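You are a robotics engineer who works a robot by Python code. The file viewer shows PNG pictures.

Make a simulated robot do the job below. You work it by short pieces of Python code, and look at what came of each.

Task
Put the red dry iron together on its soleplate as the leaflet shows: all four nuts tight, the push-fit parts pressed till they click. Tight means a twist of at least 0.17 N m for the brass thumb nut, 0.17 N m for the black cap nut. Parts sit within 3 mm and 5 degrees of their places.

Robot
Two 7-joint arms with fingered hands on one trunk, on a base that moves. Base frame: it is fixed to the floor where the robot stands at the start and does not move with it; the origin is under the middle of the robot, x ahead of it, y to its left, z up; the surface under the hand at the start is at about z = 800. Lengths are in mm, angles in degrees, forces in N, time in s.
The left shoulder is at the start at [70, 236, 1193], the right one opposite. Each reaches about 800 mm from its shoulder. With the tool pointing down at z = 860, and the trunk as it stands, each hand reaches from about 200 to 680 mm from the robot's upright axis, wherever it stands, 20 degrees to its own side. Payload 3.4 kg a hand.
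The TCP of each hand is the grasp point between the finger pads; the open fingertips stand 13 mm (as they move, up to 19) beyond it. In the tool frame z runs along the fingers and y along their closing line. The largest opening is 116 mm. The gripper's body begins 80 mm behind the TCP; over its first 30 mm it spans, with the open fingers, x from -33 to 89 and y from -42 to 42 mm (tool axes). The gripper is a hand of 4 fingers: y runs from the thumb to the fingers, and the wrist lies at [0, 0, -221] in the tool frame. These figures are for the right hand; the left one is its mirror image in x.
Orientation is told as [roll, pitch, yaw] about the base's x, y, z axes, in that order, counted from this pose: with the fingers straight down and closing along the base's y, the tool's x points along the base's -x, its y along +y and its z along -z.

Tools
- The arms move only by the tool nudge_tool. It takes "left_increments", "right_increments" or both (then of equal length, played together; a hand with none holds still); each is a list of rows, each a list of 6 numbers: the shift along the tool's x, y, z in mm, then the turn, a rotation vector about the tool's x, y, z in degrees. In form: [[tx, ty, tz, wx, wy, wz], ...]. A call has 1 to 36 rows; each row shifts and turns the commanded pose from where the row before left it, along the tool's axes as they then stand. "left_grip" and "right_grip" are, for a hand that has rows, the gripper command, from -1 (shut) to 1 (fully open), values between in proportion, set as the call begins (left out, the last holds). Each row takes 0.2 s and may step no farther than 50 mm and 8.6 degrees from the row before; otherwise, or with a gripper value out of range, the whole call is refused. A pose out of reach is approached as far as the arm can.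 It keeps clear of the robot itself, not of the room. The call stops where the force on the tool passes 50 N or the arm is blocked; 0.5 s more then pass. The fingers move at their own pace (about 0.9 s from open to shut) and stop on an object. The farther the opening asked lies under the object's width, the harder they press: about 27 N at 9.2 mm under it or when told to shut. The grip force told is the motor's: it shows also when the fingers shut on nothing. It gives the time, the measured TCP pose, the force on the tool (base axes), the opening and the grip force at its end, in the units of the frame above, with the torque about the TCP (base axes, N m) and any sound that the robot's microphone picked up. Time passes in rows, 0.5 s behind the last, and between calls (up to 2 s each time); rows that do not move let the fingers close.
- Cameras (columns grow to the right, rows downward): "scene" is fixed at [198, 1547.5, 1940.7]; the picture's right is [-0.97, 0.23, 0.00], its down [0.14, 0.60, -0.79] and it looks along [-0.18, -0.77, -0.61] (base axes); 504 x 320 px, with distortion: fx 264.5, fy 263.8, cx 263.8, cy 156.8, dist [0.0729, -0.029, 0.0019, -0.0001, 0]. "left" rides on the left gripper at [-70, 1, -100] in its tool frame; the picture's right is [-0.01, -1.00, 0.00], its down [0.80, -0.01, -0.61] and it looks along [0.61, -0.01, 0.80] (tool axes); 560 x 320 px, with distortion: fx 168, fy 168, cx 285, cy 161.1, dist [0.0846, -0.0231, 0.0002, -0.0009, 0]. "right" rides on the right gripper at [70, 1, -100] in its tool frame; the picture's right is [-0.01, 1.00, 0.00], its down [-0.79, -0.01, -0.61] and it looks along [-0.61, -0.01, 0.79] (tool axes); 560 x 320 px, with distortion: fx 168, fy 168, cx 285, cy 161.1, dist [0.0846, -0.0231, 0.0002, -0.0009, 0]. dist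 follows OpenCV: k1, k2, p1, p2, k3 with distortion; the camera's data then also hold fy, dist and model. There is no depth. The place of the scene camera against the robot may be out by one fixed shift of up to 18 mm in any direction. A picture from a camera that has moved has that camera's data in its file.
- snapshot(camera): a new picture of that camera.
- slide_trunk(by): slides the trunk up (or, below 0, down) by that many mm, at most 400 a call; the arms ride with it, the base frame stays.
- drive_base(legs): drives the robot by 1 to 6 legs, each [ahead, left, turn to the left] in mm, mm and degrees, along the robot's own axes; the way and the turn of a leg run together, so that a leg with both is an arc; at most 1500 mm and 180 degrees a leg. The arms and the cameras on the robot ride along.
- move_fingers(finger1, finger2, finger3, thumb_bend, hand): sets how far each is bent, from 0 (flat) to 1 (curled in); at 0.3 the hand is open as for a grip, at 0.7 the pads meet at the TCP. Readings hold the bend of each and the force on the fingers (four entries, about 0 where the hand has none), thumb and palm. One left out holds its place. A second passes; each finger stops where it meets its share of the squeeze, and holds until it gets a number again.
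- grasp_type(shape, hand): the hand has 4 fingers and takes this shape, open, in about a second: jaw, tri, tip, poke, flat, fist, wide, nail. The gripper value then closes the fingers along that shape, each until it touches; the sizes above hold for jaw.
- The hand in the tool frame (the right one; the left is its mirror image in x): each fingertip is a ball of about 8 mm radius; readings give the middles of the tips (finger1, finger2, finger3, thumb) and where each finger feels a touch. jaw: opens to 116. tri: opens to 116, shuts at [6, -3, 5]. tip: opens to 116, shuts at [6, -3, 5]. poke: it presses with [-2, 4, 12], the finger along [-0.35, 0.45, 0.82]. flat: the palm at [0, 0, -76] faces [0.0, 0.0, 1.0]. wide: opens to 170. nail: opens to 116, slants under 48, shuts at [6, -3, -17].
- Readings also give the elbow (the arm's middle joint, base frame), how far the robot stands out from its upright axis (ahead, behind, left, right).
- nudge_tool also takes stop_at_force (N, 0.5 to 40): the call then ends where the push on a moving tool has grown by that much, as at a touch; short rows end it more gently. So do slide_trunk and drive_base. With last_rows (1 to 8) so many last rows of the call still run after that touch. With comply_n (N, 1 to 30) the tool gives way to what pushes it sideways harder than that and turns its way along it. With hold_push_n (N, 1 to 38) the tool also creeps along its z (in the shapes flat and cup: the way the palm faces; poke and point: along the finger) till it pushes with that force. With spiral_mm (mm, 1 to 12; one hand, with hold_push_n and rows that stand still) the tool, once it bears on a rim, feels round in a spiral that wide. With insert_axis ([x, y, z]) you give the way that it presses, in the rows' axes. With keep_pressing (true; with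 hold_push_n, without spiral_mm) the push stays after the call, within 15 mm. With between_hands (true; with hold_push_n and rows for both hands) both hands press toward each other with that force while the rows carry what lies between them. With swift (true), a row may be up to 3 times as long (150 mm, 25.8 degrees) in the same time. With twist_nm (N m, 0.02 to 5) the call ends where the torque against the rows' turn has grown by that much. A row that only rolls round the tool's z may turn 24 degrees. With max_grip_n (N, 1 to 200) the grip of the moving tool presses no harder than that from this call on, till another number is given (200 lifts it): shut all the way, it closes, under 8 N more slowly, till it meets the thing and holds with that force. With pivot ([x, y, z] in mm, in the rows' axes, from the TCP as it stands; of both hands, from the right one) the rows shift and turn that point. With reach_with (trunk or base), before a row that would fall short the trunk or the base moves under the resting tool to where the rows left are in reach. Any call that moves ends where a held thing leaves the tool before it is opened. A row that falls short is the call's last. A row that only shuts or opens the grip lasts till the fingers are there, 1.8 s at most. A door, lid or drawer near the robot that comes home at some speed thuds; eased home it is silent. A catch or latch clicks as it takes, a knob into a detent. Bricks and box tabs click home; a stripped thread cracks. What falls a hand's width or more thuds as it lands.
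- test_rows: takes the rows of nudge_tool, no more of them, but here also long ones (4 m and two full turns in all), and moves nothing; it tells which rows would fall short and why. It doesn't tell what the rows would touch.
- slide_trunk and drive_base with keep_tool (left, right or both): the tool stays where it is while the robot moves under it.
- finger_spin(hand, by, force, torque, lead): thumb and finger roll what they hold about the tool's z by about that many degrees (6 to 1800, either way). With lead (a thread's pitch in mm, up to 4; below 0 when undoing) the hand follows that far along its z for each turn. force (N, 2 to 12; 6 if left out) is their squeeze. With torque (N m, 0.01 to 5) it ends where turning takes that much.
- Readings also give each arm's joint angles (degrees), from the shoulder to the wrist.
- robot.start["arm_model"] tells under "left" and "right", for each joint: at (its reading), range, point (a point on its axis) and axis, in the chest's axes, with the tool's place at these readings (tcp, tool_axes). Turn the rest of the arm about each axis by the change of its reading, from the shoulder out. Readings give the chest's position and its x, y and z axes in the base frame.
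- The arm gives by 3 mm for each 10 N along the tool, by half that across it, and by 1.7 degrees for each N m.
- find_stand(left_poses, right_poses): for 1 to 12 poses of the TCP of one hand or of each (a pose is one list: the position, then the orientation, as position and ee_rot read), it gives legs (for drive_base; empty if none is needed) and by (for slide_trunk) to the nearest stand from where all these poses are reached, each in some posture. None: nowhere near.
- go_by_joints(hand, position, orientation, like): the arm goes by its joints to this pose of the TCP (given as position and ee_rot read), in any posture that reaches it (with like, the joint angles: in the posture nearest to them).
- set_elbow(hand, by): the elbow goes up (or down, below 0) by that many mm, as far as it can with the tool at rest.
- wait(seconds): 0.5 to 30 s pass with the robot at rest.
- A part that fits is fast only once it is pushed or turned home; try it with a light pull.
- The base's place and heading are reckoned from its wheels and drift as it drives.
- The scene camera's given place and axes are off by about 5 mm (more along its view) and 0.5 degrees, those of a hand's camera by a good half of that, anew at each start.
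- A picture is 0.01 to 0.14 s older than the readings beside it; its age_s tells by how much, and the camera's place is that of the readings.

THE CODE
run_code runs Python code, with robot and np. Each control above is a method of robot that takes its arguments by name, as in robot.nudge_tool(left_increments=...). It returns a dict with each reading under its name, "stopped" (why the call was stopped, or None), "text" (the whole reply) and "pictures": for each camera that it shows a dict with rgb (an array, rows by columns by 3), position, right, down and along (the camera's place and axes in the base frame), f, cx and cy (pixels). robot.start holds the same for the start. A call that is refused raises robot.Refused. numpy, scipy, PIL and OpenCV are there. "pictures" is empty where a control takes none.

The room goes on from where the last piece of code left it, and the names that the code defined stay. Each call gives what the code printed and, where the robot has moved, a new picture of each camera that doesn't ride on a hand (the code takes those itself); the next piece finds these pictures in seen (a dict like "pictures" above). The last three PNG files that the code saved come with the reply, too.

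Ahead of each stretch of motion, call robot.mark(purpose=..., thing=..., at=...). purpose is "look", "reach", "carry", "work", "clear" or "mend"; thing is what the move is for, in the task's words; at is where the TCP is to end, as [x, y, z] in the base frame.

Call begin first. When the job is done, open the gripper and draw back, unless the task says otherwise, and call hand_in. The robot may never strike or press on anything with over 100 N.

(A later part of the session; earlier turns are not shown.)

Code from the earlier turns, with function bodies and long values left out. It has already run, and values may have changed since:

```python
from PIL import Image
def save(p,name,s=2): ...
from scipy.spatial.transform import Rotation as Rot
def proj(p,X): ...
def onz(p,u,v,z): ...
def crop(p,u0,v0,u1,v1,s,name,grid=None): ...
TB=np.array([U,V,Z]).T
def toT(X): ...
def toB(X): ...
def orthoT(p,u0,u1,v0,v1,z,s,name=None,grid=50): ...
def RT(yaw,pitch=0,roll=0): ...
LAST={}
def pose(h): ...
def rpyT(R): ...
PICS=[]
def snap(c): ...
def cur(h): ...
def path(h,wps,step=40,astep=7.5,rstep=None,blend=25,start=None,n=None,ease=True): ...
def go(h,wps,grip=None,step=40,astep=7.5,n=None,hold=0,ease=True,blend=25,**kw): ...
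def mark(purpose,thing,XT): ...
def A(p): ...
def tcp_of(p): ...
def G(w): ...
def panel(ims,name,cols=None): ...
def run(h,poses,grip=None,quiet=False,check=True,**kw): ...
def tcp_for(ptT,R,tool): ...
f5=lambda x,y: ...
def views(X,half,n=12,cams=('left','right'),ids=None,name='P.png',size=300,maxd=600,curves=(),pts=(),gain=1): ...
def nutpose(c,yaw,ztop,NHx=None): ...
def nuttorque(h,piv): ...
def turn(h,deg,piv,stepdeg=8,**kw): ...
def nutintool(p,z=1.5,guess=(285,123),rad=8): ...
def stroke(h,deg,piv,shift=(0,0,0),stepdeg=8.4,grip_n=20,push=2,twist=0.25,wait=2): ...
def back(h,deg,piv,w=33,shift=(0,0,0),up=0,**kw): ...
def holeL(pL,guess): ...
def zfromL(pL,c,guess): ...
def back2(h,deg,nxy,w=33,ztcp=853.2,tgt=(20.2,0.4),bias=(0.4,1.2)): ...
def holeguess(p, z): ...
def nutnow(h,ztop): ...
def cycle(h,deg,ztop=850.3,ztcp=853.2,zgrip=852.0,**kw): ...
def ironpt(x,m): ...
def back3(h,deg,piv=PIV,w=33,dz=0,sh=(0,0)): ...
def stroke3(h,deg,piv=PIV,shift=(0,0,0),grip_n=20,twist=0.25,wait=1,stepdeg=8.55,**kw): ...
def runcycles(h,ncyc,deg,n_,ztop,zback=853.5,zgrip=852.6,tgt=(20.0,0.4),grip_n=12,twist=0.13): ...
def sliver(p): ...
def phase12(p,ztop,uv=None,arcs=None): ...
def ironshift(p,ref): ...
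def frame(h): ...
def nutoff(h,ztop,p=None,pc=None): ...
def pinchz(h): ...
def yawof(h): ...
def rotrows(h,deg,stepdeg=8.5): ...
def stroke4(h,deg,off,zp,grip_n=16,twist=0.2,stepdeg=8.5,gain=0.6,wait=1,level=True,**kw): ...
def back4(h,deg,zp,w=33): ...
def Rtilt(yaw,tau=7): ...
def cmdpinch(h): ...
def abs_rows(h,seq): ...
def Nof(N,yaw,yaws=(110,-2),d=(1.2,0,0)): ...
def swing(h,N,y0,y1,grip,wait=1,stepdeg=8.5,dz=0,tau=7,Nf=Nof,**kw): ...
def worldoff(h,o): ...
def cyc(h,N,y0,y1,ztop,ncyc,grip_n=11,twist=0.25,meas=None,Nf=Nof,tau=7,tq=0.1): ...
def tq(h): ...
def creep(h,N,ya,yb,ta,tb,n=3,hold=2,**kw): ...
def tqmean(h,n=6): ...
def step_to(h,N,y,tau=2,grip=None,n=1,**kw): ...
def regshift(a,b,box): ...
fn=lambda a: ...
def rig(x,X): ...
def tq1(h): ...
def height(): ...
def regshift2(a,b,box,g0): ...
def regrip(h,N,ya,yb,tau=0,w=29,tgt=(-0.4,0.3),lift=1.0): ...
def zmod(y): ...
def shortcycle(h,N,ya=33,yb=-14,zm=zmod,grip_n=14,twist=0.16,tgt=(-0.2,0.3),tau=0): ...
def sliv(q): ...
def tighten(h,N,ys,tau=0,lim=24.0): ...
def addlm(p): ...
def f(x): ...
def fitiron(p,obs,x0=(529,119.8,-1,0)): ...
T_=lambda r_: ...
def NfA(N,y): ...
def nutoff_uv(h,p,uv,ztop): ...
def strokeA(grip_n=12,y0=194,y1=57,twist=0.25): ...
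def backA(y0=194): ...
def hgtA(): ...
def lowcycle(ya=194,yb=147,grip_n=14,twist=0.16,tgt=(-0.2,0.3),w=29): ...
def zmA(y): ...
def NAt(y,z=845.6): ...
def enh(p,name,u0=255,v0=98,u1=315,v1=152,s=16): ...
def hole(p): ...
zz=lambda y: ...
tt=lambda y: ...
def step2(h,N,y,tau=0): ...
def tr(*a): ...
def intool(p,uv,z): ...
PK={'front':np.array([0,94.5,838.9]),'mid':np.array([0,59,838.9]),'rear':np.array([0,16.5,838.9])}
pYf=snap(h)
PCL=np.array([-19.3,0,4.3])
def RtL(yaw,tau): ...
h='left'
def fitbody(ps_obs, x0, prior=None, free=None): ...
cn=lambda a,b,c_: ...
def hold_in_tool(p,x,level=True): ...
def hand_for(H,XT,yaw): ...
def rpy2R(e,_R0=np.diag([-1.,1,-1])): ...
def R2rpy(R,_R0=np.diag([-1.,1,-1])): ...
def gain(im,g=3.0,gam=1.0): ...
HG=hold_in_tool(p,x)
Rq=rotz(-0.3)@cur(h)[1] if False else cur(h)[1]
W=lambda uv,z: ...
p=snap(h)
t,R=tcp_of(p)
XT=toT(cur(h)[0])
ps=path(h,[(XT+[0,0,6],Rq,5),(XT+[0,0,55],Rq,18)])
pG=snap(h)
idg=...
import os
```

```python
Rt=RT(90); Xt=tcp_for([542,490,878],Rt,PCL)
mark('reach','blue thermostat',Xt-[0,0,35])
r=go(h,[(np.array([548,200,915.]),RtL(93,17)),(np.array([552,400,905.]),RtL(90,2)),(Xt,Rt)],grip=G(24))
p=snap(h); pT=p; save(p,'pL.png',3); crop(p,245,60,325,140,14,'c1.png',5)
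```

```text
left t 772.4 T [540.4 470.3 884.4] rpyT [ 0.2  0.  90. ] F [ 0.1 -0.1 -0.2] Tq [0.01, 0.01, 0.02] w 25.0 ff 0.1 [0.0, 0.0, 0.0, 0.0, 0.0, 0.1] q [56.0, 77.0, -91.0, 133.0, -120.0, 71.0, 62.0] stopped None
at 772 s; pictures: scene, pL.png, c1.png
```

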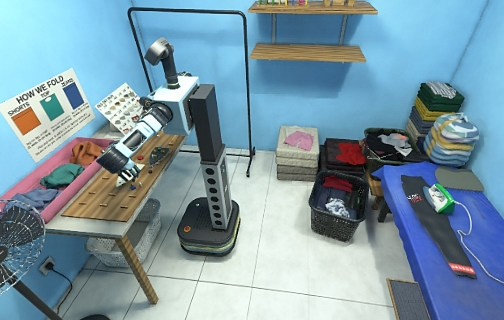

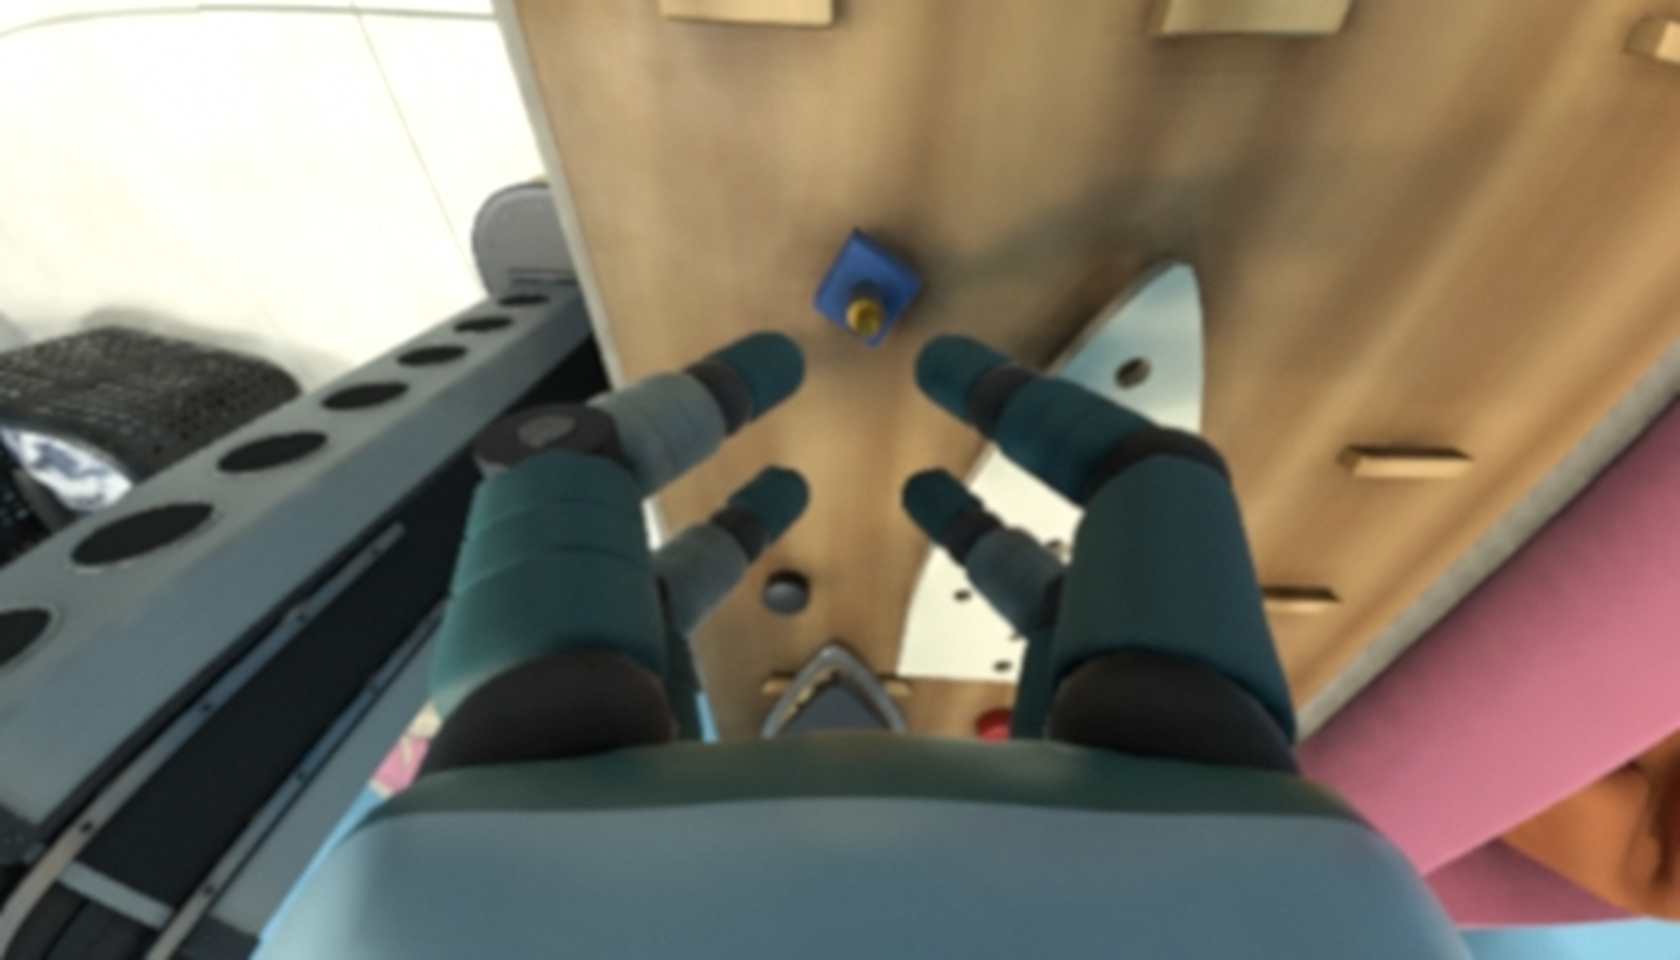

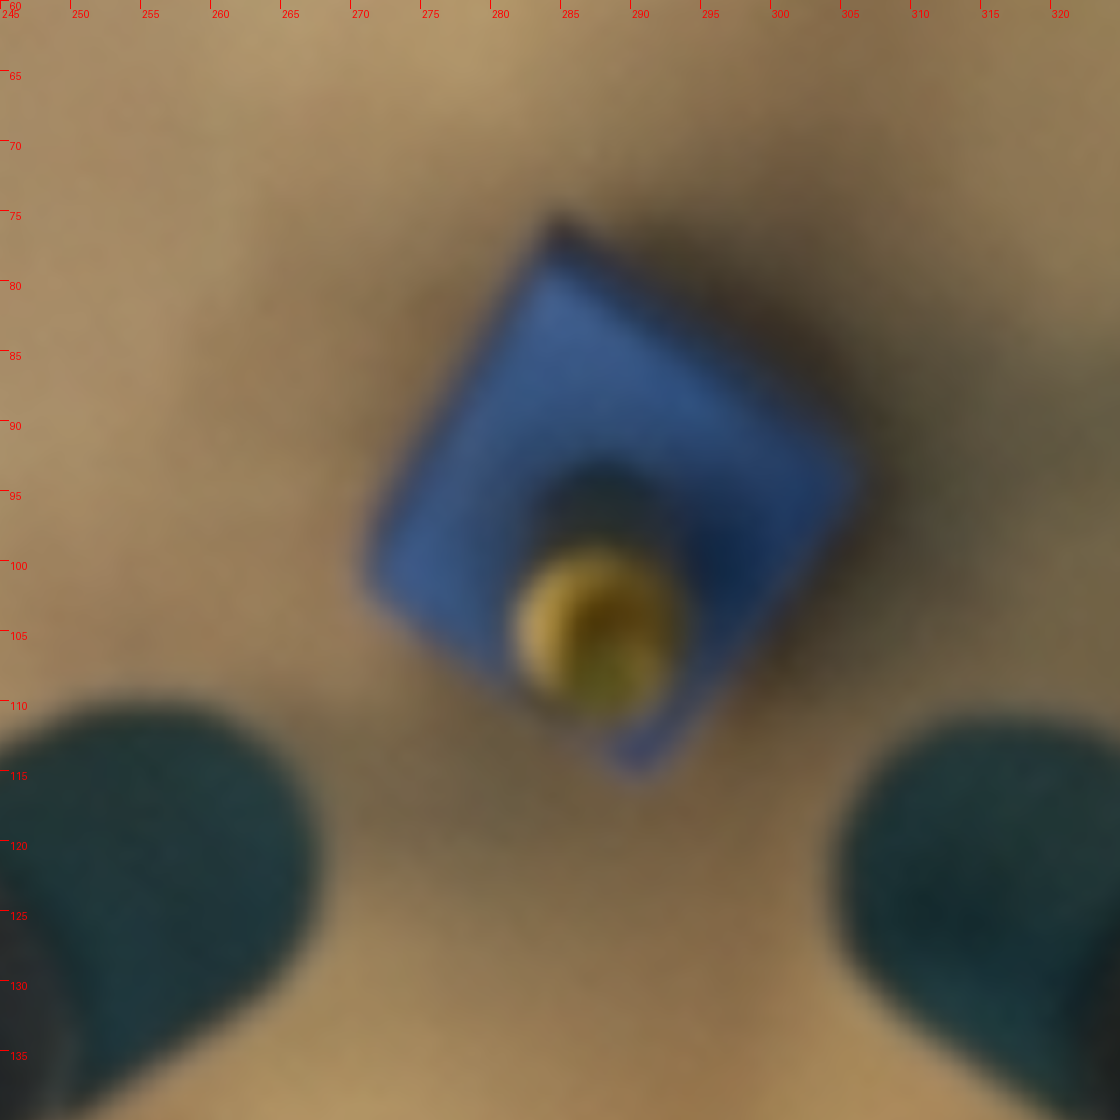

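```python
q=A(p); t,R=tcp_of(p); W=lambda uv,z: toT(onz(q,*uv,z))
for z in (824,826,828):
    c=np.array([W(uv,z) for uv in ((284.8,78.3),(307.3,95),(290.8,116.7),(270.5,102))]); print(z,c.mean(0),[round(np.linalg.norm(c[i]-c[i-1]),1) for i in range(4)],np.degrees(np.arctan2(*(c[1]+c[0]-c[2]-c[3])[[1,0]])))
for z in (846,850,854,858,862): print(z,W((287.6,105.2),z),W((287.6,108.5),z))
print(W((285,74.5),812),W((284.8,78.3),826))
panel([crop(PICS[41],115,0,215,100,8,None,5),crop(PICS[43],75,45,175,145,8,None,5)],'c1.png',2)
```

```text
824 [543.1 488.5 824. ] [np.float64(24.3), np.float64(24.9), np.float64(25.5), np.float64(24.3)] 56.0340710807555
826 [543.1 489.1 826. ] [np.float64(24.0), np.float64(24.6), np.float64(25.2), np.float64(24.0)] 56.034071080755794
828 [543.  489.7 828. ] [np.float64(23.7), np.float64(24.3), np.float64(24.8), np.float64(23.7)] 56.0340710807555
846 [542.3 490.1 846. ] [542.3 487.4 846. ]
850 [542.2 491.5 850. ] [542.3 488.9 850. ]
854 [542.1 492.9 854. ] [542.2 490.3 854. ]
858 [542.1 494.3 858. ] [542.1 491.8 858. ]
862 [542.  495.7 862. ] [542.1 493.2 862. ]
[539.7 506.2 812. ] [539.6 506.  826. ]
at 772 s; pictures: c1.png
```

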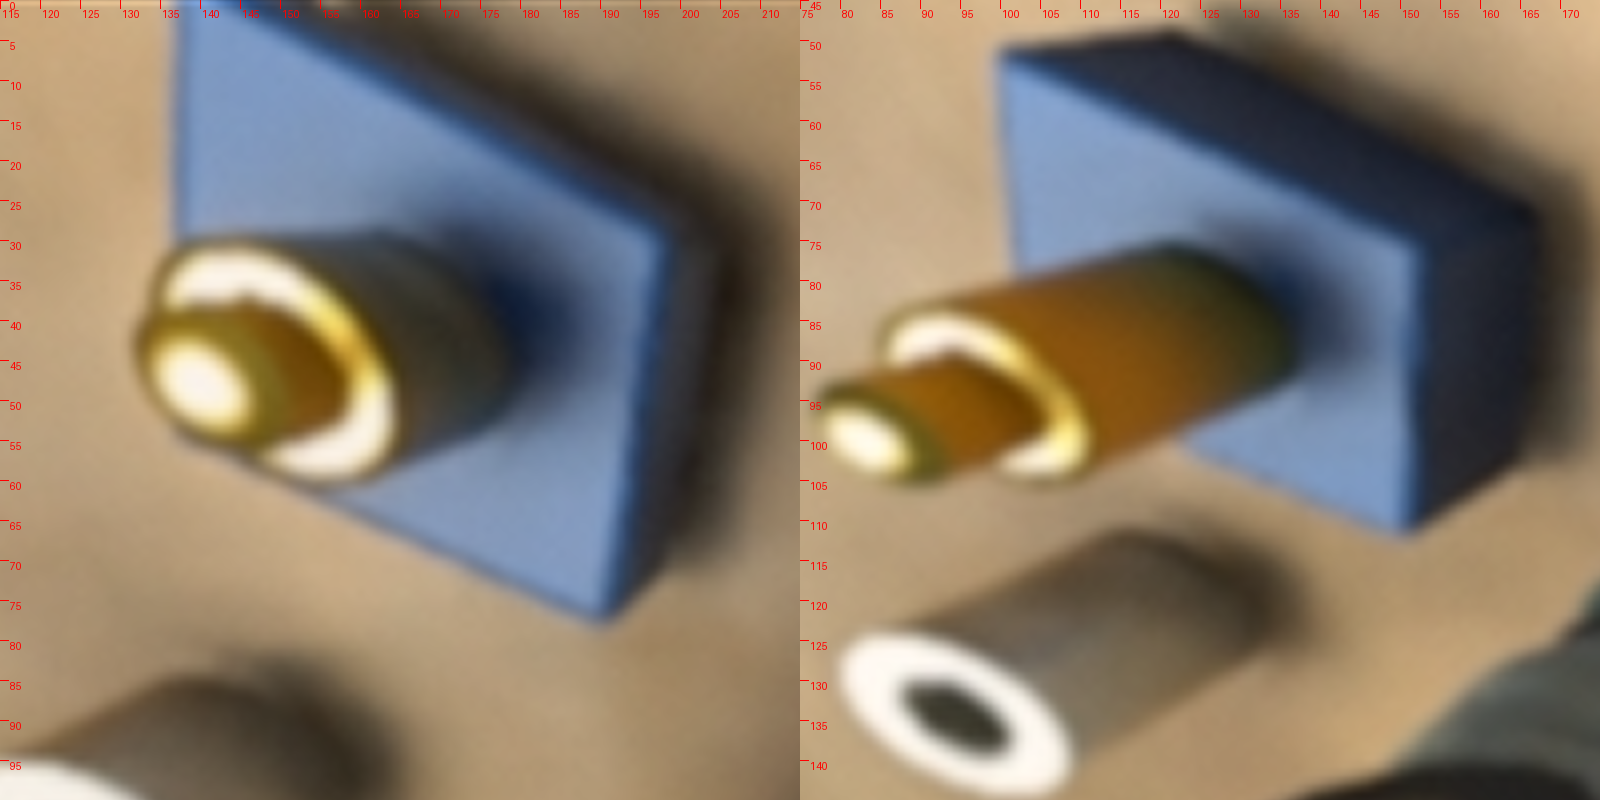

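```python
XT=toT(cur(h)[0]); d=np.array([542.5,489.5,840.0])-toT(t+R@PCL); print(d)
r=go(h,[(XT+[d[0],d[1],-18],Rt),(XT+d,Rt,10)])
p=snap(h); crop(p,245,85,325,155,14,'c1.png',5); print(toT(pose(h)[0]+pose(h)[1]@PCL),LAST[h+'_fingertips'])
q=A(p); t,R=tcp_of(p); print(proj(q,t+R@PCL), proj(q,t+R@(PCL+[0,0,-5])))
```

```text
[  1.   -2.2 -39.4]
left t 773.7 T [541.2 467.6 842.9] rpyT [ 0.2  0.  90.1] F [0.4 0.4 0.3] Tq [-0.02, 0.0, -0.02] w 25.0 ff 0.0 [0.1, 0.0, 0.1, 0.0, 0.0, 0.0] q [52.0, 72.0, -94.0, 127.0, -125.0, 67.0, 63.0] stopped None
[541.1 486.9 838.6] [[-19.1, 19.8, 3.7], [19.2, 20.4, 5.2], [19.0, -19.6, 5.1], [-19.5, -19.2, 4.3]]
[286.9 120.2] [286.9 123.5]
at 774 s; pictures: scene, c1.png
```

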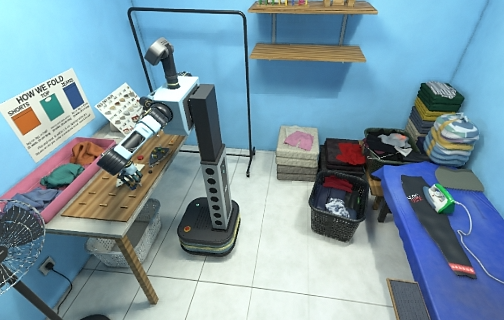

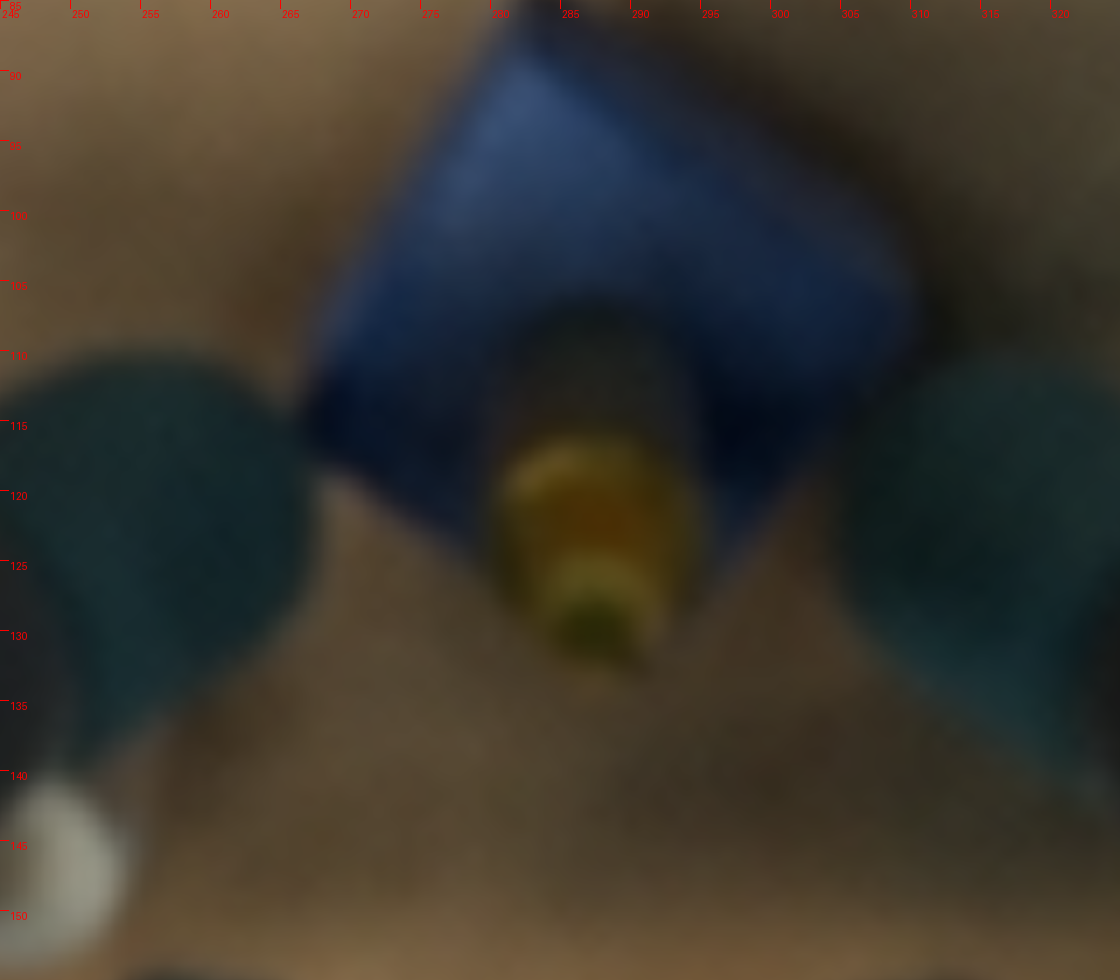

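```python
c=cur(h)
r=run(h,[c]*3,grip=-1,max_grip_n=12)
p0=snap(h)
mark('carry','blue thermostat',toT(c[0])+[0,0,40])
r=go(h,[(toT(c[0])+[0,0,40],c[1],12)])
p=snap(h); panel([gain(crop(x_,255,75,320,140,13,None,5),1.8) for x_ in (p0,p)],'c1.png',2); print(LAST[h+'_fingertips'],LAST[h+'_touch'])
```

```text
left t 775.6 T [541.1 467.5 842.8] rpyT [ 0.2  0.  90.1] F [-0.6 -0.6 -1.2] Tq [-0.02, 0.02, 0.02] w 4.0 ff 4.8 [5.2, 0.0, 0.0, 0.0, 5.0, 0.1] q [52.0, 72.0, -94.0, 127.0, -125.0, 67.0, 63.0] stopped None
left t 777.0 T [540.9 467.9 884.1] rpyT [ 0.1  0.  90. ] F [-0.4 -0.  -0.1] Tq [-0.02, 0.02, 0.0] w 3.5 ff 5.8 [5.0, 0.0, 0.1, 0.0, 4.7, 0.0] q [55.0, 76.0, -90.0, 133.0, -121.0, 72.0, 62.0] stopped None
[[-19.3, 9.8, 5.5], [19.4, 5.8, 4.2], [19.3, -5.1, 4.0], [-19.0, -11.1, 4.5]] [[-19.6, 3.2, 5.5], None, None, [-21.0, -4.3, 4.9]]
at 777 s; pictures: scene, c1.png
```

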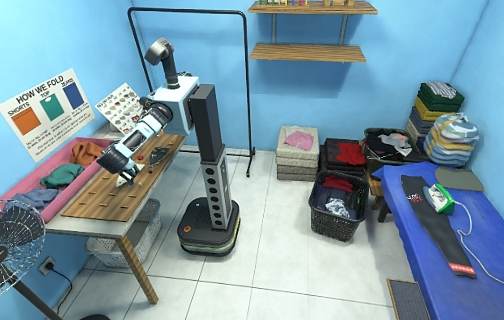

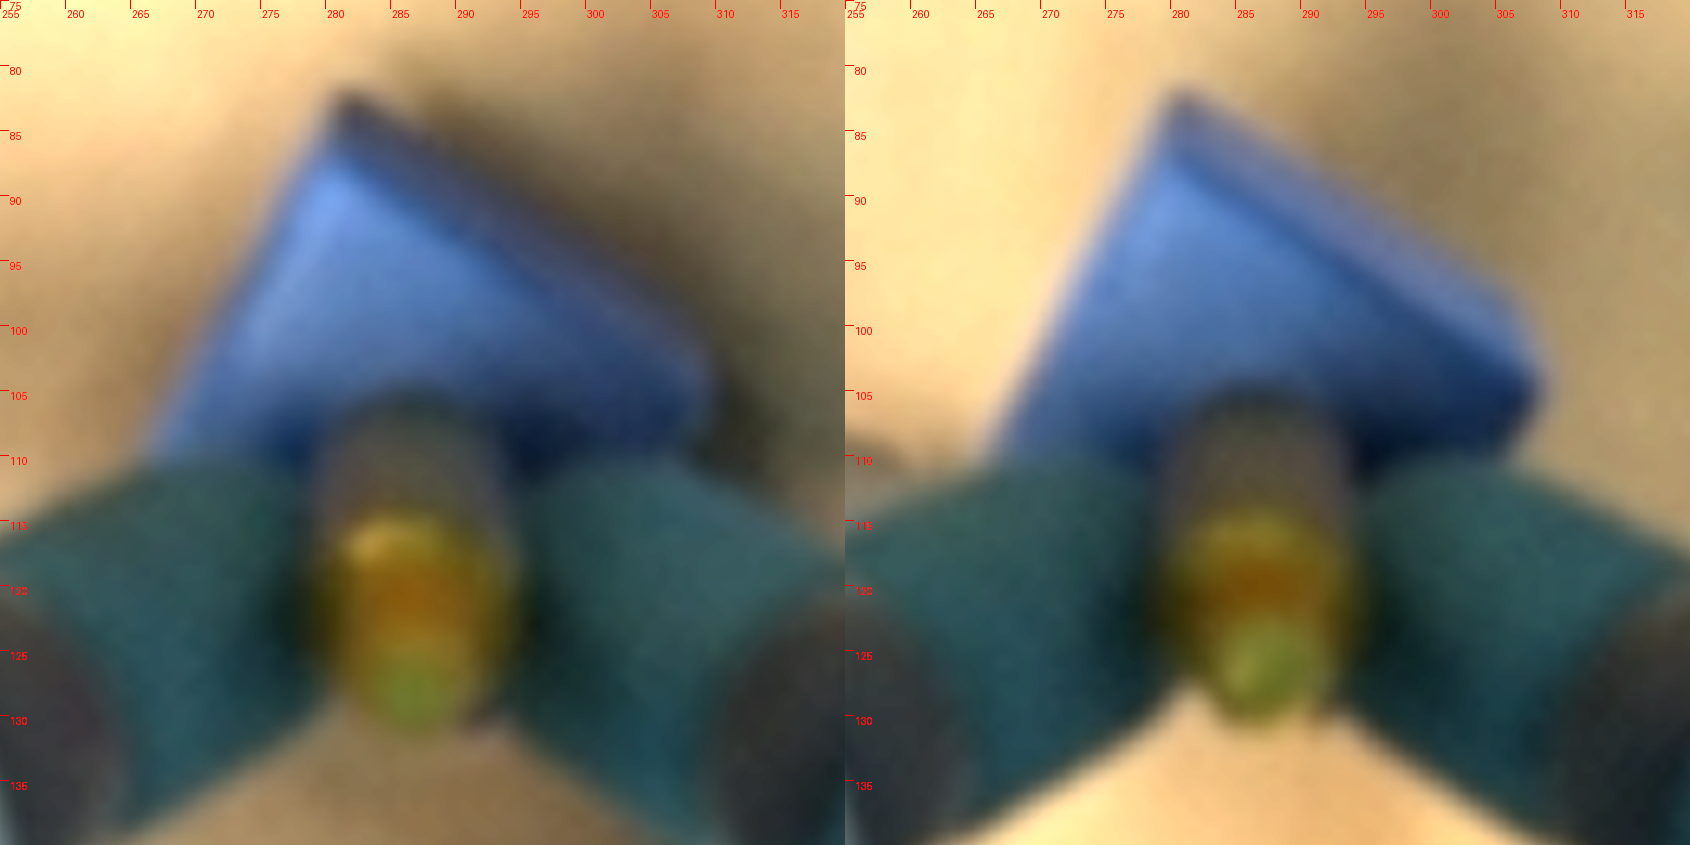

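```python
q=A(p); t,R=tcp_of(p); tp0=tcp_of(p0)[0]; lift=(t-tp0)[2]
# body yaw ~56: corner toward +v (103 deg) is (+,+); corner toward +u (11 deg) is (+,-)
obs=[(q,cn(1,1,1),(279.7,86.8)),(q,cn(1,1,0),(280.2,81.3)),(q,cn(1,-1,1),(309.3,104.5)),(q,cn(1,-1,0),(306.5,98)),(q,[0,0,33],(286.7,121.3)),(q,[0,0,41.5],(286.7,127))]
x=fitbody(obs,np.r_[542,490,812+lift,0,0,58,24,24,14.5],prior=[(2,812+lift,0.7),(3,0,2),(4,0,2),(6,24,0.2),(7,24,0.2),(8,14.5,0.5)])
HT=hold_in_tool(p,x)
IR=np.array([530.0,117.6,-1.2]); c=ironpt(IR,PK['mid'])
Xa,Ra=hand_for(HT,[c[0],c[1],888],88.8); Xb,_=hand_for(HT,[c[0],c[1],858],88.8); print(Xa,rpyT(Ra))
Xm,Rm=hand_for(HT,[560,300,890],78)
mark('carry','blue thermostat',Xb)
r=go(h,[(toT(cur(h)[0])+[8,-25,28],cur(h)[1]),(Xm,Rm),(Xa+[4,10,2],Ra),(Xb,Ra,10)],blend=15,step=30)
p=snap(h); save(p,'pL.png',3); gain(crop(p,235,45,335,140,12,None,5),2).save('c1.png')
```

```text
fit [541.7 489.3 853.5   0.3   1.1  61.   24.   23.8  14.7] res [-0.1 -0.4 -0.3  0.1 -0.1  0.   0.4  0.2 -0.1  0.   0.1  0.2 -0.3  0.1  0.2 -0.1 -0.3  0.2]
[541.5 158.8 919.7] [  0.1  -0.1 118. ]
left t 781.2 T [539.9 156.6 889.4] rpyT [  0.1   0.2 117.5] F [0.4 0.3 0.5] Tq [-0.03, -0.03, 0.02] w 3.8 ff 5.0 [4.8, 0.0, 0.0, 0.0, 4.9, 0.0] q [57.0, 9.0, -91.0, 104.0, -123.0, 92.0, 122.0] stopped None
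at 781 s; pictures: scene, pL.png, c1.png
```

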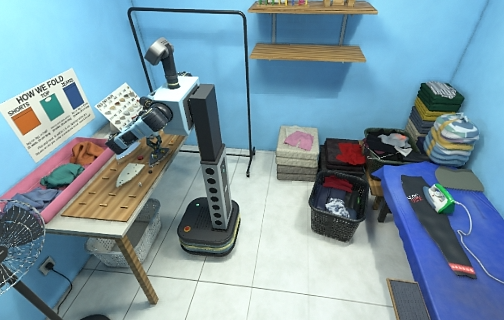

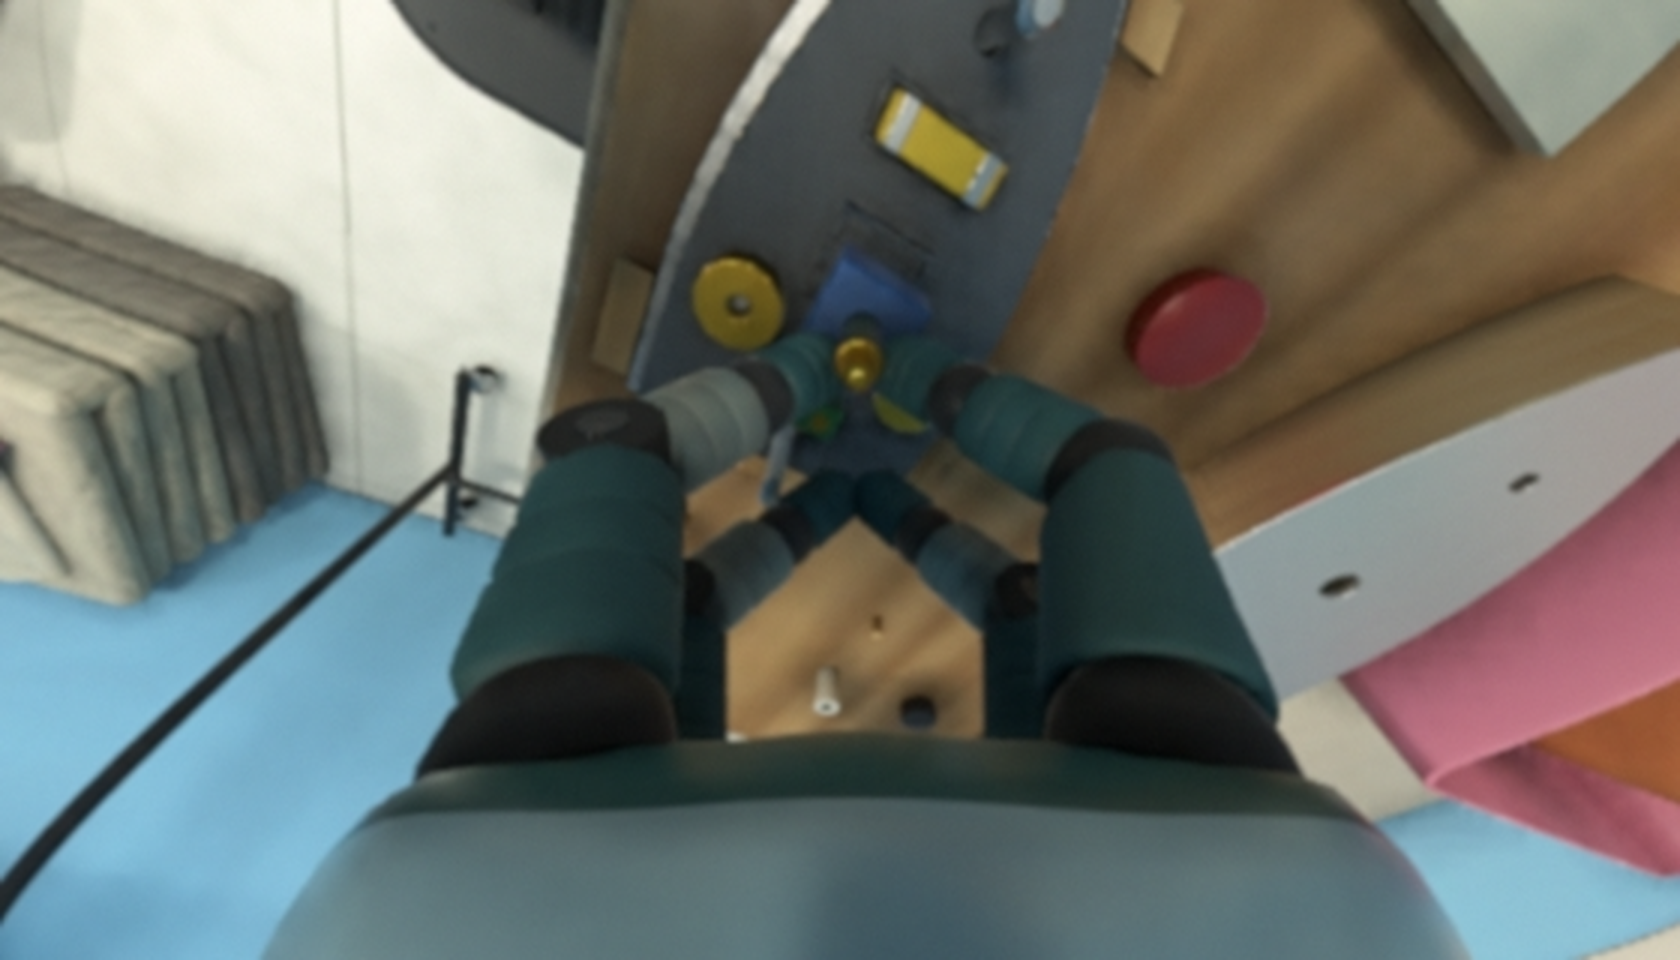

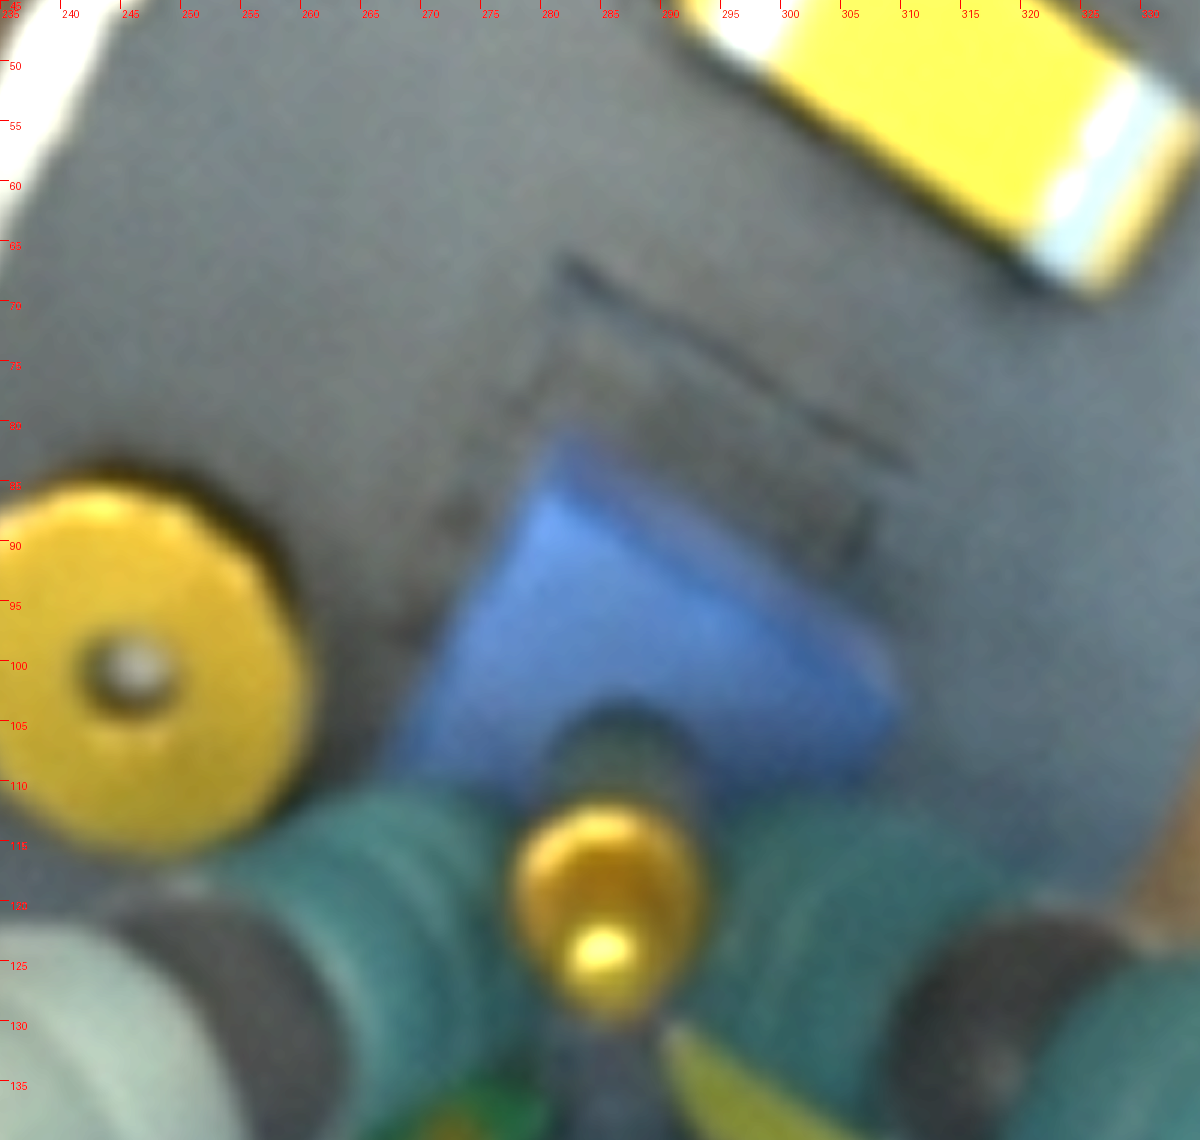

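```python
q=A(p); t,R=tcp_of(p); W=lambda uv,z: toT(onz(q,*uv,z)); zb=toT(t+R@HT[0]); print(zb)
obs=[(q,cn(1,1,1),(281,86.3)),(q,cn(1,1,0),(282,80.3)),(q,cn(1,-1,1),(310.9,104)),(q,cn(1,-1,0),(308,97.8)),(q,[0,0,33],(285.7,119.5)),(q,[0,0,41.5],(285.4,125))]
x=fitbody(obs,np.r_[zb,0,0,89,24,24,14.5],prior=[(2,zb[2],0.7),(3,0,6),(4,0,6),(6,24,0.1),(7,23.9,0.1),(8,14.7,0.2)])
a,b=W((281.6,67.5),838.9),W((311,85.2),838.9); print(a,b,np.linalg.norm(a-b),np.degrees(np.arctan2(*(b-a)[[1,0]])),'centre',(a+b)/2+[-0.3,-14.5,0])
nA=W((245.8,101.2),849); print('nutA',nA,'->',nA+[28.9+0.4,21.1-0.6,0])
yc=np.array([W(np.array(uv)/3-0.33,853) for uv in ((897,87),(1008,168),(982,210),(873,137))]); print('yellow',yc.mean(0),np.linalg.norm(yc[0]-yc[1]),'->',yc.mean(0)+[-0.7,-35.5,0])
```

```text
[530.5 176.  858.4]
fit [531.7 176.8 857.8  -2.8   0.8  88.2  24.   23.9  14.8] res [-0.4 -1.1 -0.1  0.4 -0.7  0.   0.7  0.3  0.3  0.3  0.1  0.2 -0.3 -0.2  0.1 -0.  -0.2  0.2]
[517.1 193.7 838.9] [544.9 194.  838.9] 27.80153756520783 0.5521628038900981 centre [530.7 179.3 838.9]
nutA [501.4 159.3 849. ] -> [530.7 179.8 849. ]
yellow [531.1 214.8 853. ] 29.895498146677365 -> [530.4 179.3 853. ]
at 781 s; pictures: none, as the robot has not moved
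```

```python
HT=hold_in_tool(p,x,level=False)
XT=toT(cur(h)[0]); Rq=TB@Rot.from_euler('z',0.6,degrees=True).as_matrix()@TB.T@cur(h)[1]
r=go(h,[(XT+[-0.9,2.3,-5],Rq),(XT+[-0.9,2.3,-15.5],Rq,7)])
p=snap(h); gain(crop(p,230,50,340,140,12,None,5),2.2).save('c1.png')
```

```text
left t 782.0 T [540.2 159.3 873.5] rpyT [  0.2   0.  118.2] F [ 0.  -0.3 -0.5] Tq [-0.0, 0.03, 0.01] w 3.8 ff 5.3 [4.9, 0.0, 0.0, 0.1, 4.8, 0.0] q [56.0, 10.0, -92.0, 103.0, -125.0, 90.0, 122.0] stopped None
at 782 s; pictures: scene, c1.png
```

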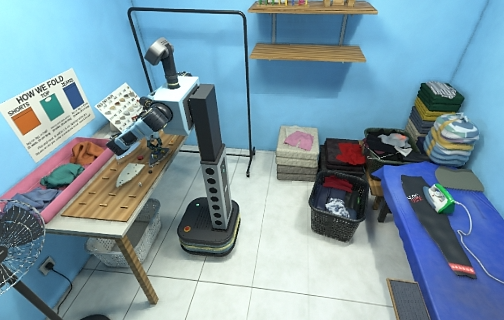

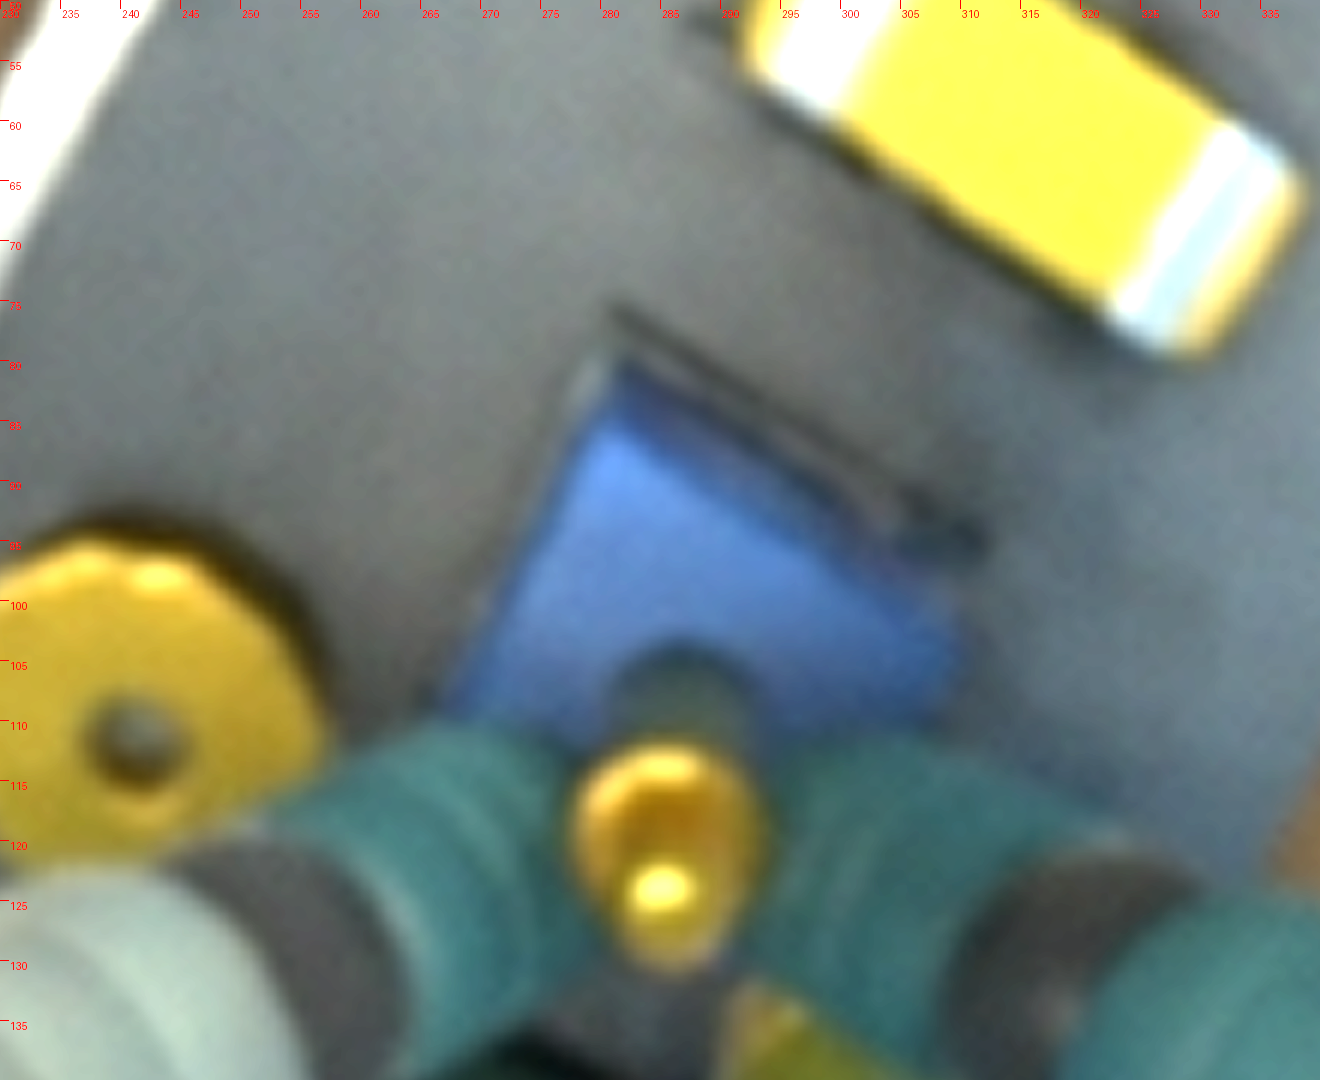

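```python
q=A(p); t,R=tcp_of(p); W=lambda uv,z: toT(onz(q,*uv,z)); zb=toT(t+R@HT[0]); print('bottom',zb)
a,b=W((280.3,76.3),838.9),W((312,95.8),838.9); print(a,b,np.linalg.norm(a-b),np.degrees(np.arctan2(*(b-a)[[1,0]])),'centre',(a+b)/2+[-0.3,-14.3,0])
nA=W((241.3,112),849); print('nutA',nA,'->',nA+[28.9+0.4,21.1-0.6,0])
print('corners',W((281.5,80),zb[2]),W((307.8,97.8),zb[2]))
```

```text
bottom [530.8 180.1 842.2]
[516.9 193.8 838.9] [545.1 193.8 838.9] 28.263828464543913 0.11686021967910862 centre [530.7 179.5 838.9]
nutA [501.4 158.9 849. ] -> [530.7 179.4 849. ]
corners [518.5 192.7 842.2] [542.2 191.7 842.2]
at 782 s; pictures: none, as the robot has not moved
```

```python
def turn_about(XT,Rm_,piv,deg):
    Rz=Rot.from_euler('z',deg,degrees=True).as_matrix(); return np.array(piv)+Rz@(XT-np.array(piv)),Rz@Rm_
XT=toT(cur(h)[0]); XT,Rq=turn_about(XT,cur(h)[1],[530.7,179.5,850],1.0)
mark('work','blue thermostat',XT+[0,0,-9])
r=go(h,[(XT+[0.1,-0.5,-1.5],Rq),(XT+[0.1,-0.5,-9.5],Rq)],n=7,ease=False,stop_at_force=3,blend=1)
p=snap(h); gain(crop(p,230,50,340,140,12,None,5),2.2).save('c1.png'); t,R=tcp_of(p); print(toT(t+R@HT[0]),toT(pose(h)[0]+pose(h)[1]@HT[0]))
```

```text
left t 784.0 T [539.8 160.8 868. ] rpyT [  0.3   0.  119.2] F [ 0.1  0.1 -0.1] Tq [-0.02, 0.02, 0.0] w 4.2 ff 5.6 [4.8, 0.1, 0.0, 0.0, 5.0, 0.0] q [55.0, 10.0, -92.0, 102.0, -125.0, 89.0, 122.0] stopped stopped in row 7 (left hand): the force on the tool changed by as much as was asked; the commanded pose now lies on the row's line, as far along as the tool got
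[532.5 179.8 836.9] [530.2 179.1 835.7]
at 784 s; pictures: scene, c1.png
```

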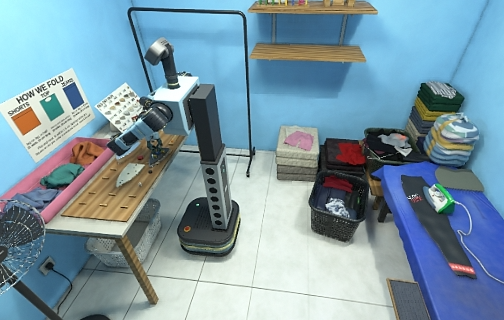

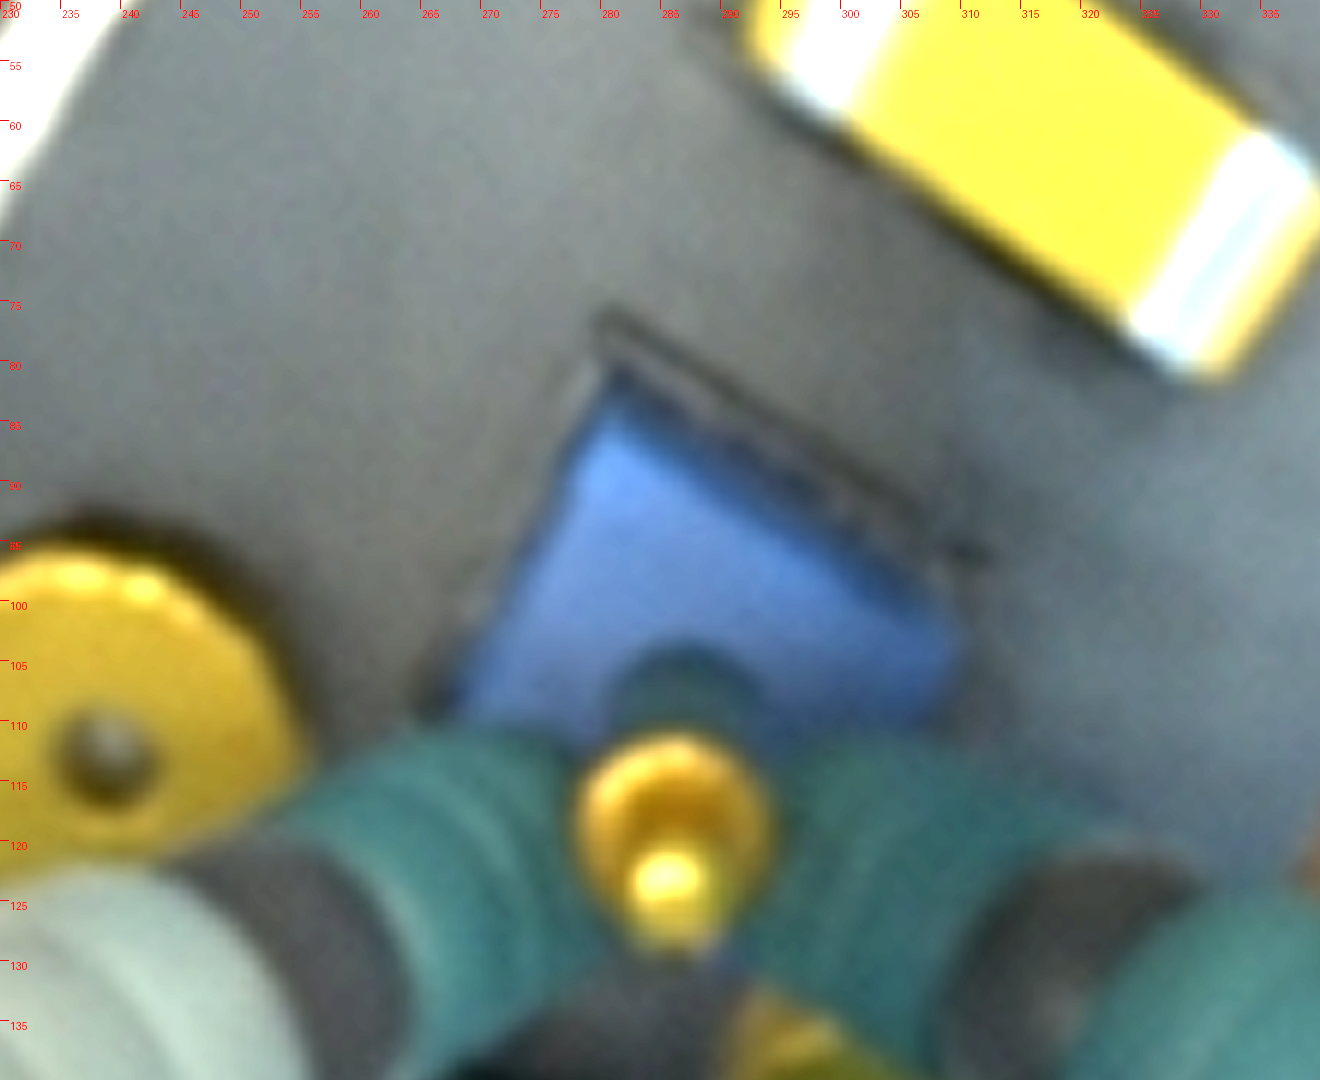

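```python
XT=toT(cur(h)[0]); Rq=cur(h)[1]
r=go(h,[(XT+[0,0,-3.5],Rq)],n=4,ease=False,stop_at_force=5)
p=snap(h); gain(crop(p,230,50,340,140,12,None,5),2.2).save('c1.png'); t,R=tcp_of(p); print(toT(t+R@HT[0]),toT(pose(h)[0]+pose(h)[1]@HT[0]),LAST[h+'_touch'])
```

```text
left t 785.5 T [541.8 159.5 865. ] rpyT [  0.3   0.  119.2] F [ 1.  -2.6  2. ] Tq [0.04, 0.0, -0.01] w 3.8 ff 10.8 [6.8, 0.0, 0.1, 0.1, 7.3, 0.0] q [55.0, 10.0, -93.0, 102.0, -126.0, 89.0, 122.0] stopped None
  | heard: snap
[532.9 178.2 833.5] [532.2 177.8 832.7] [[-19.5, 4.3, 3.4], None, None, [-20.6, -5.7, 3.8]]
at 786 s; pictures: scene, c1.png
```

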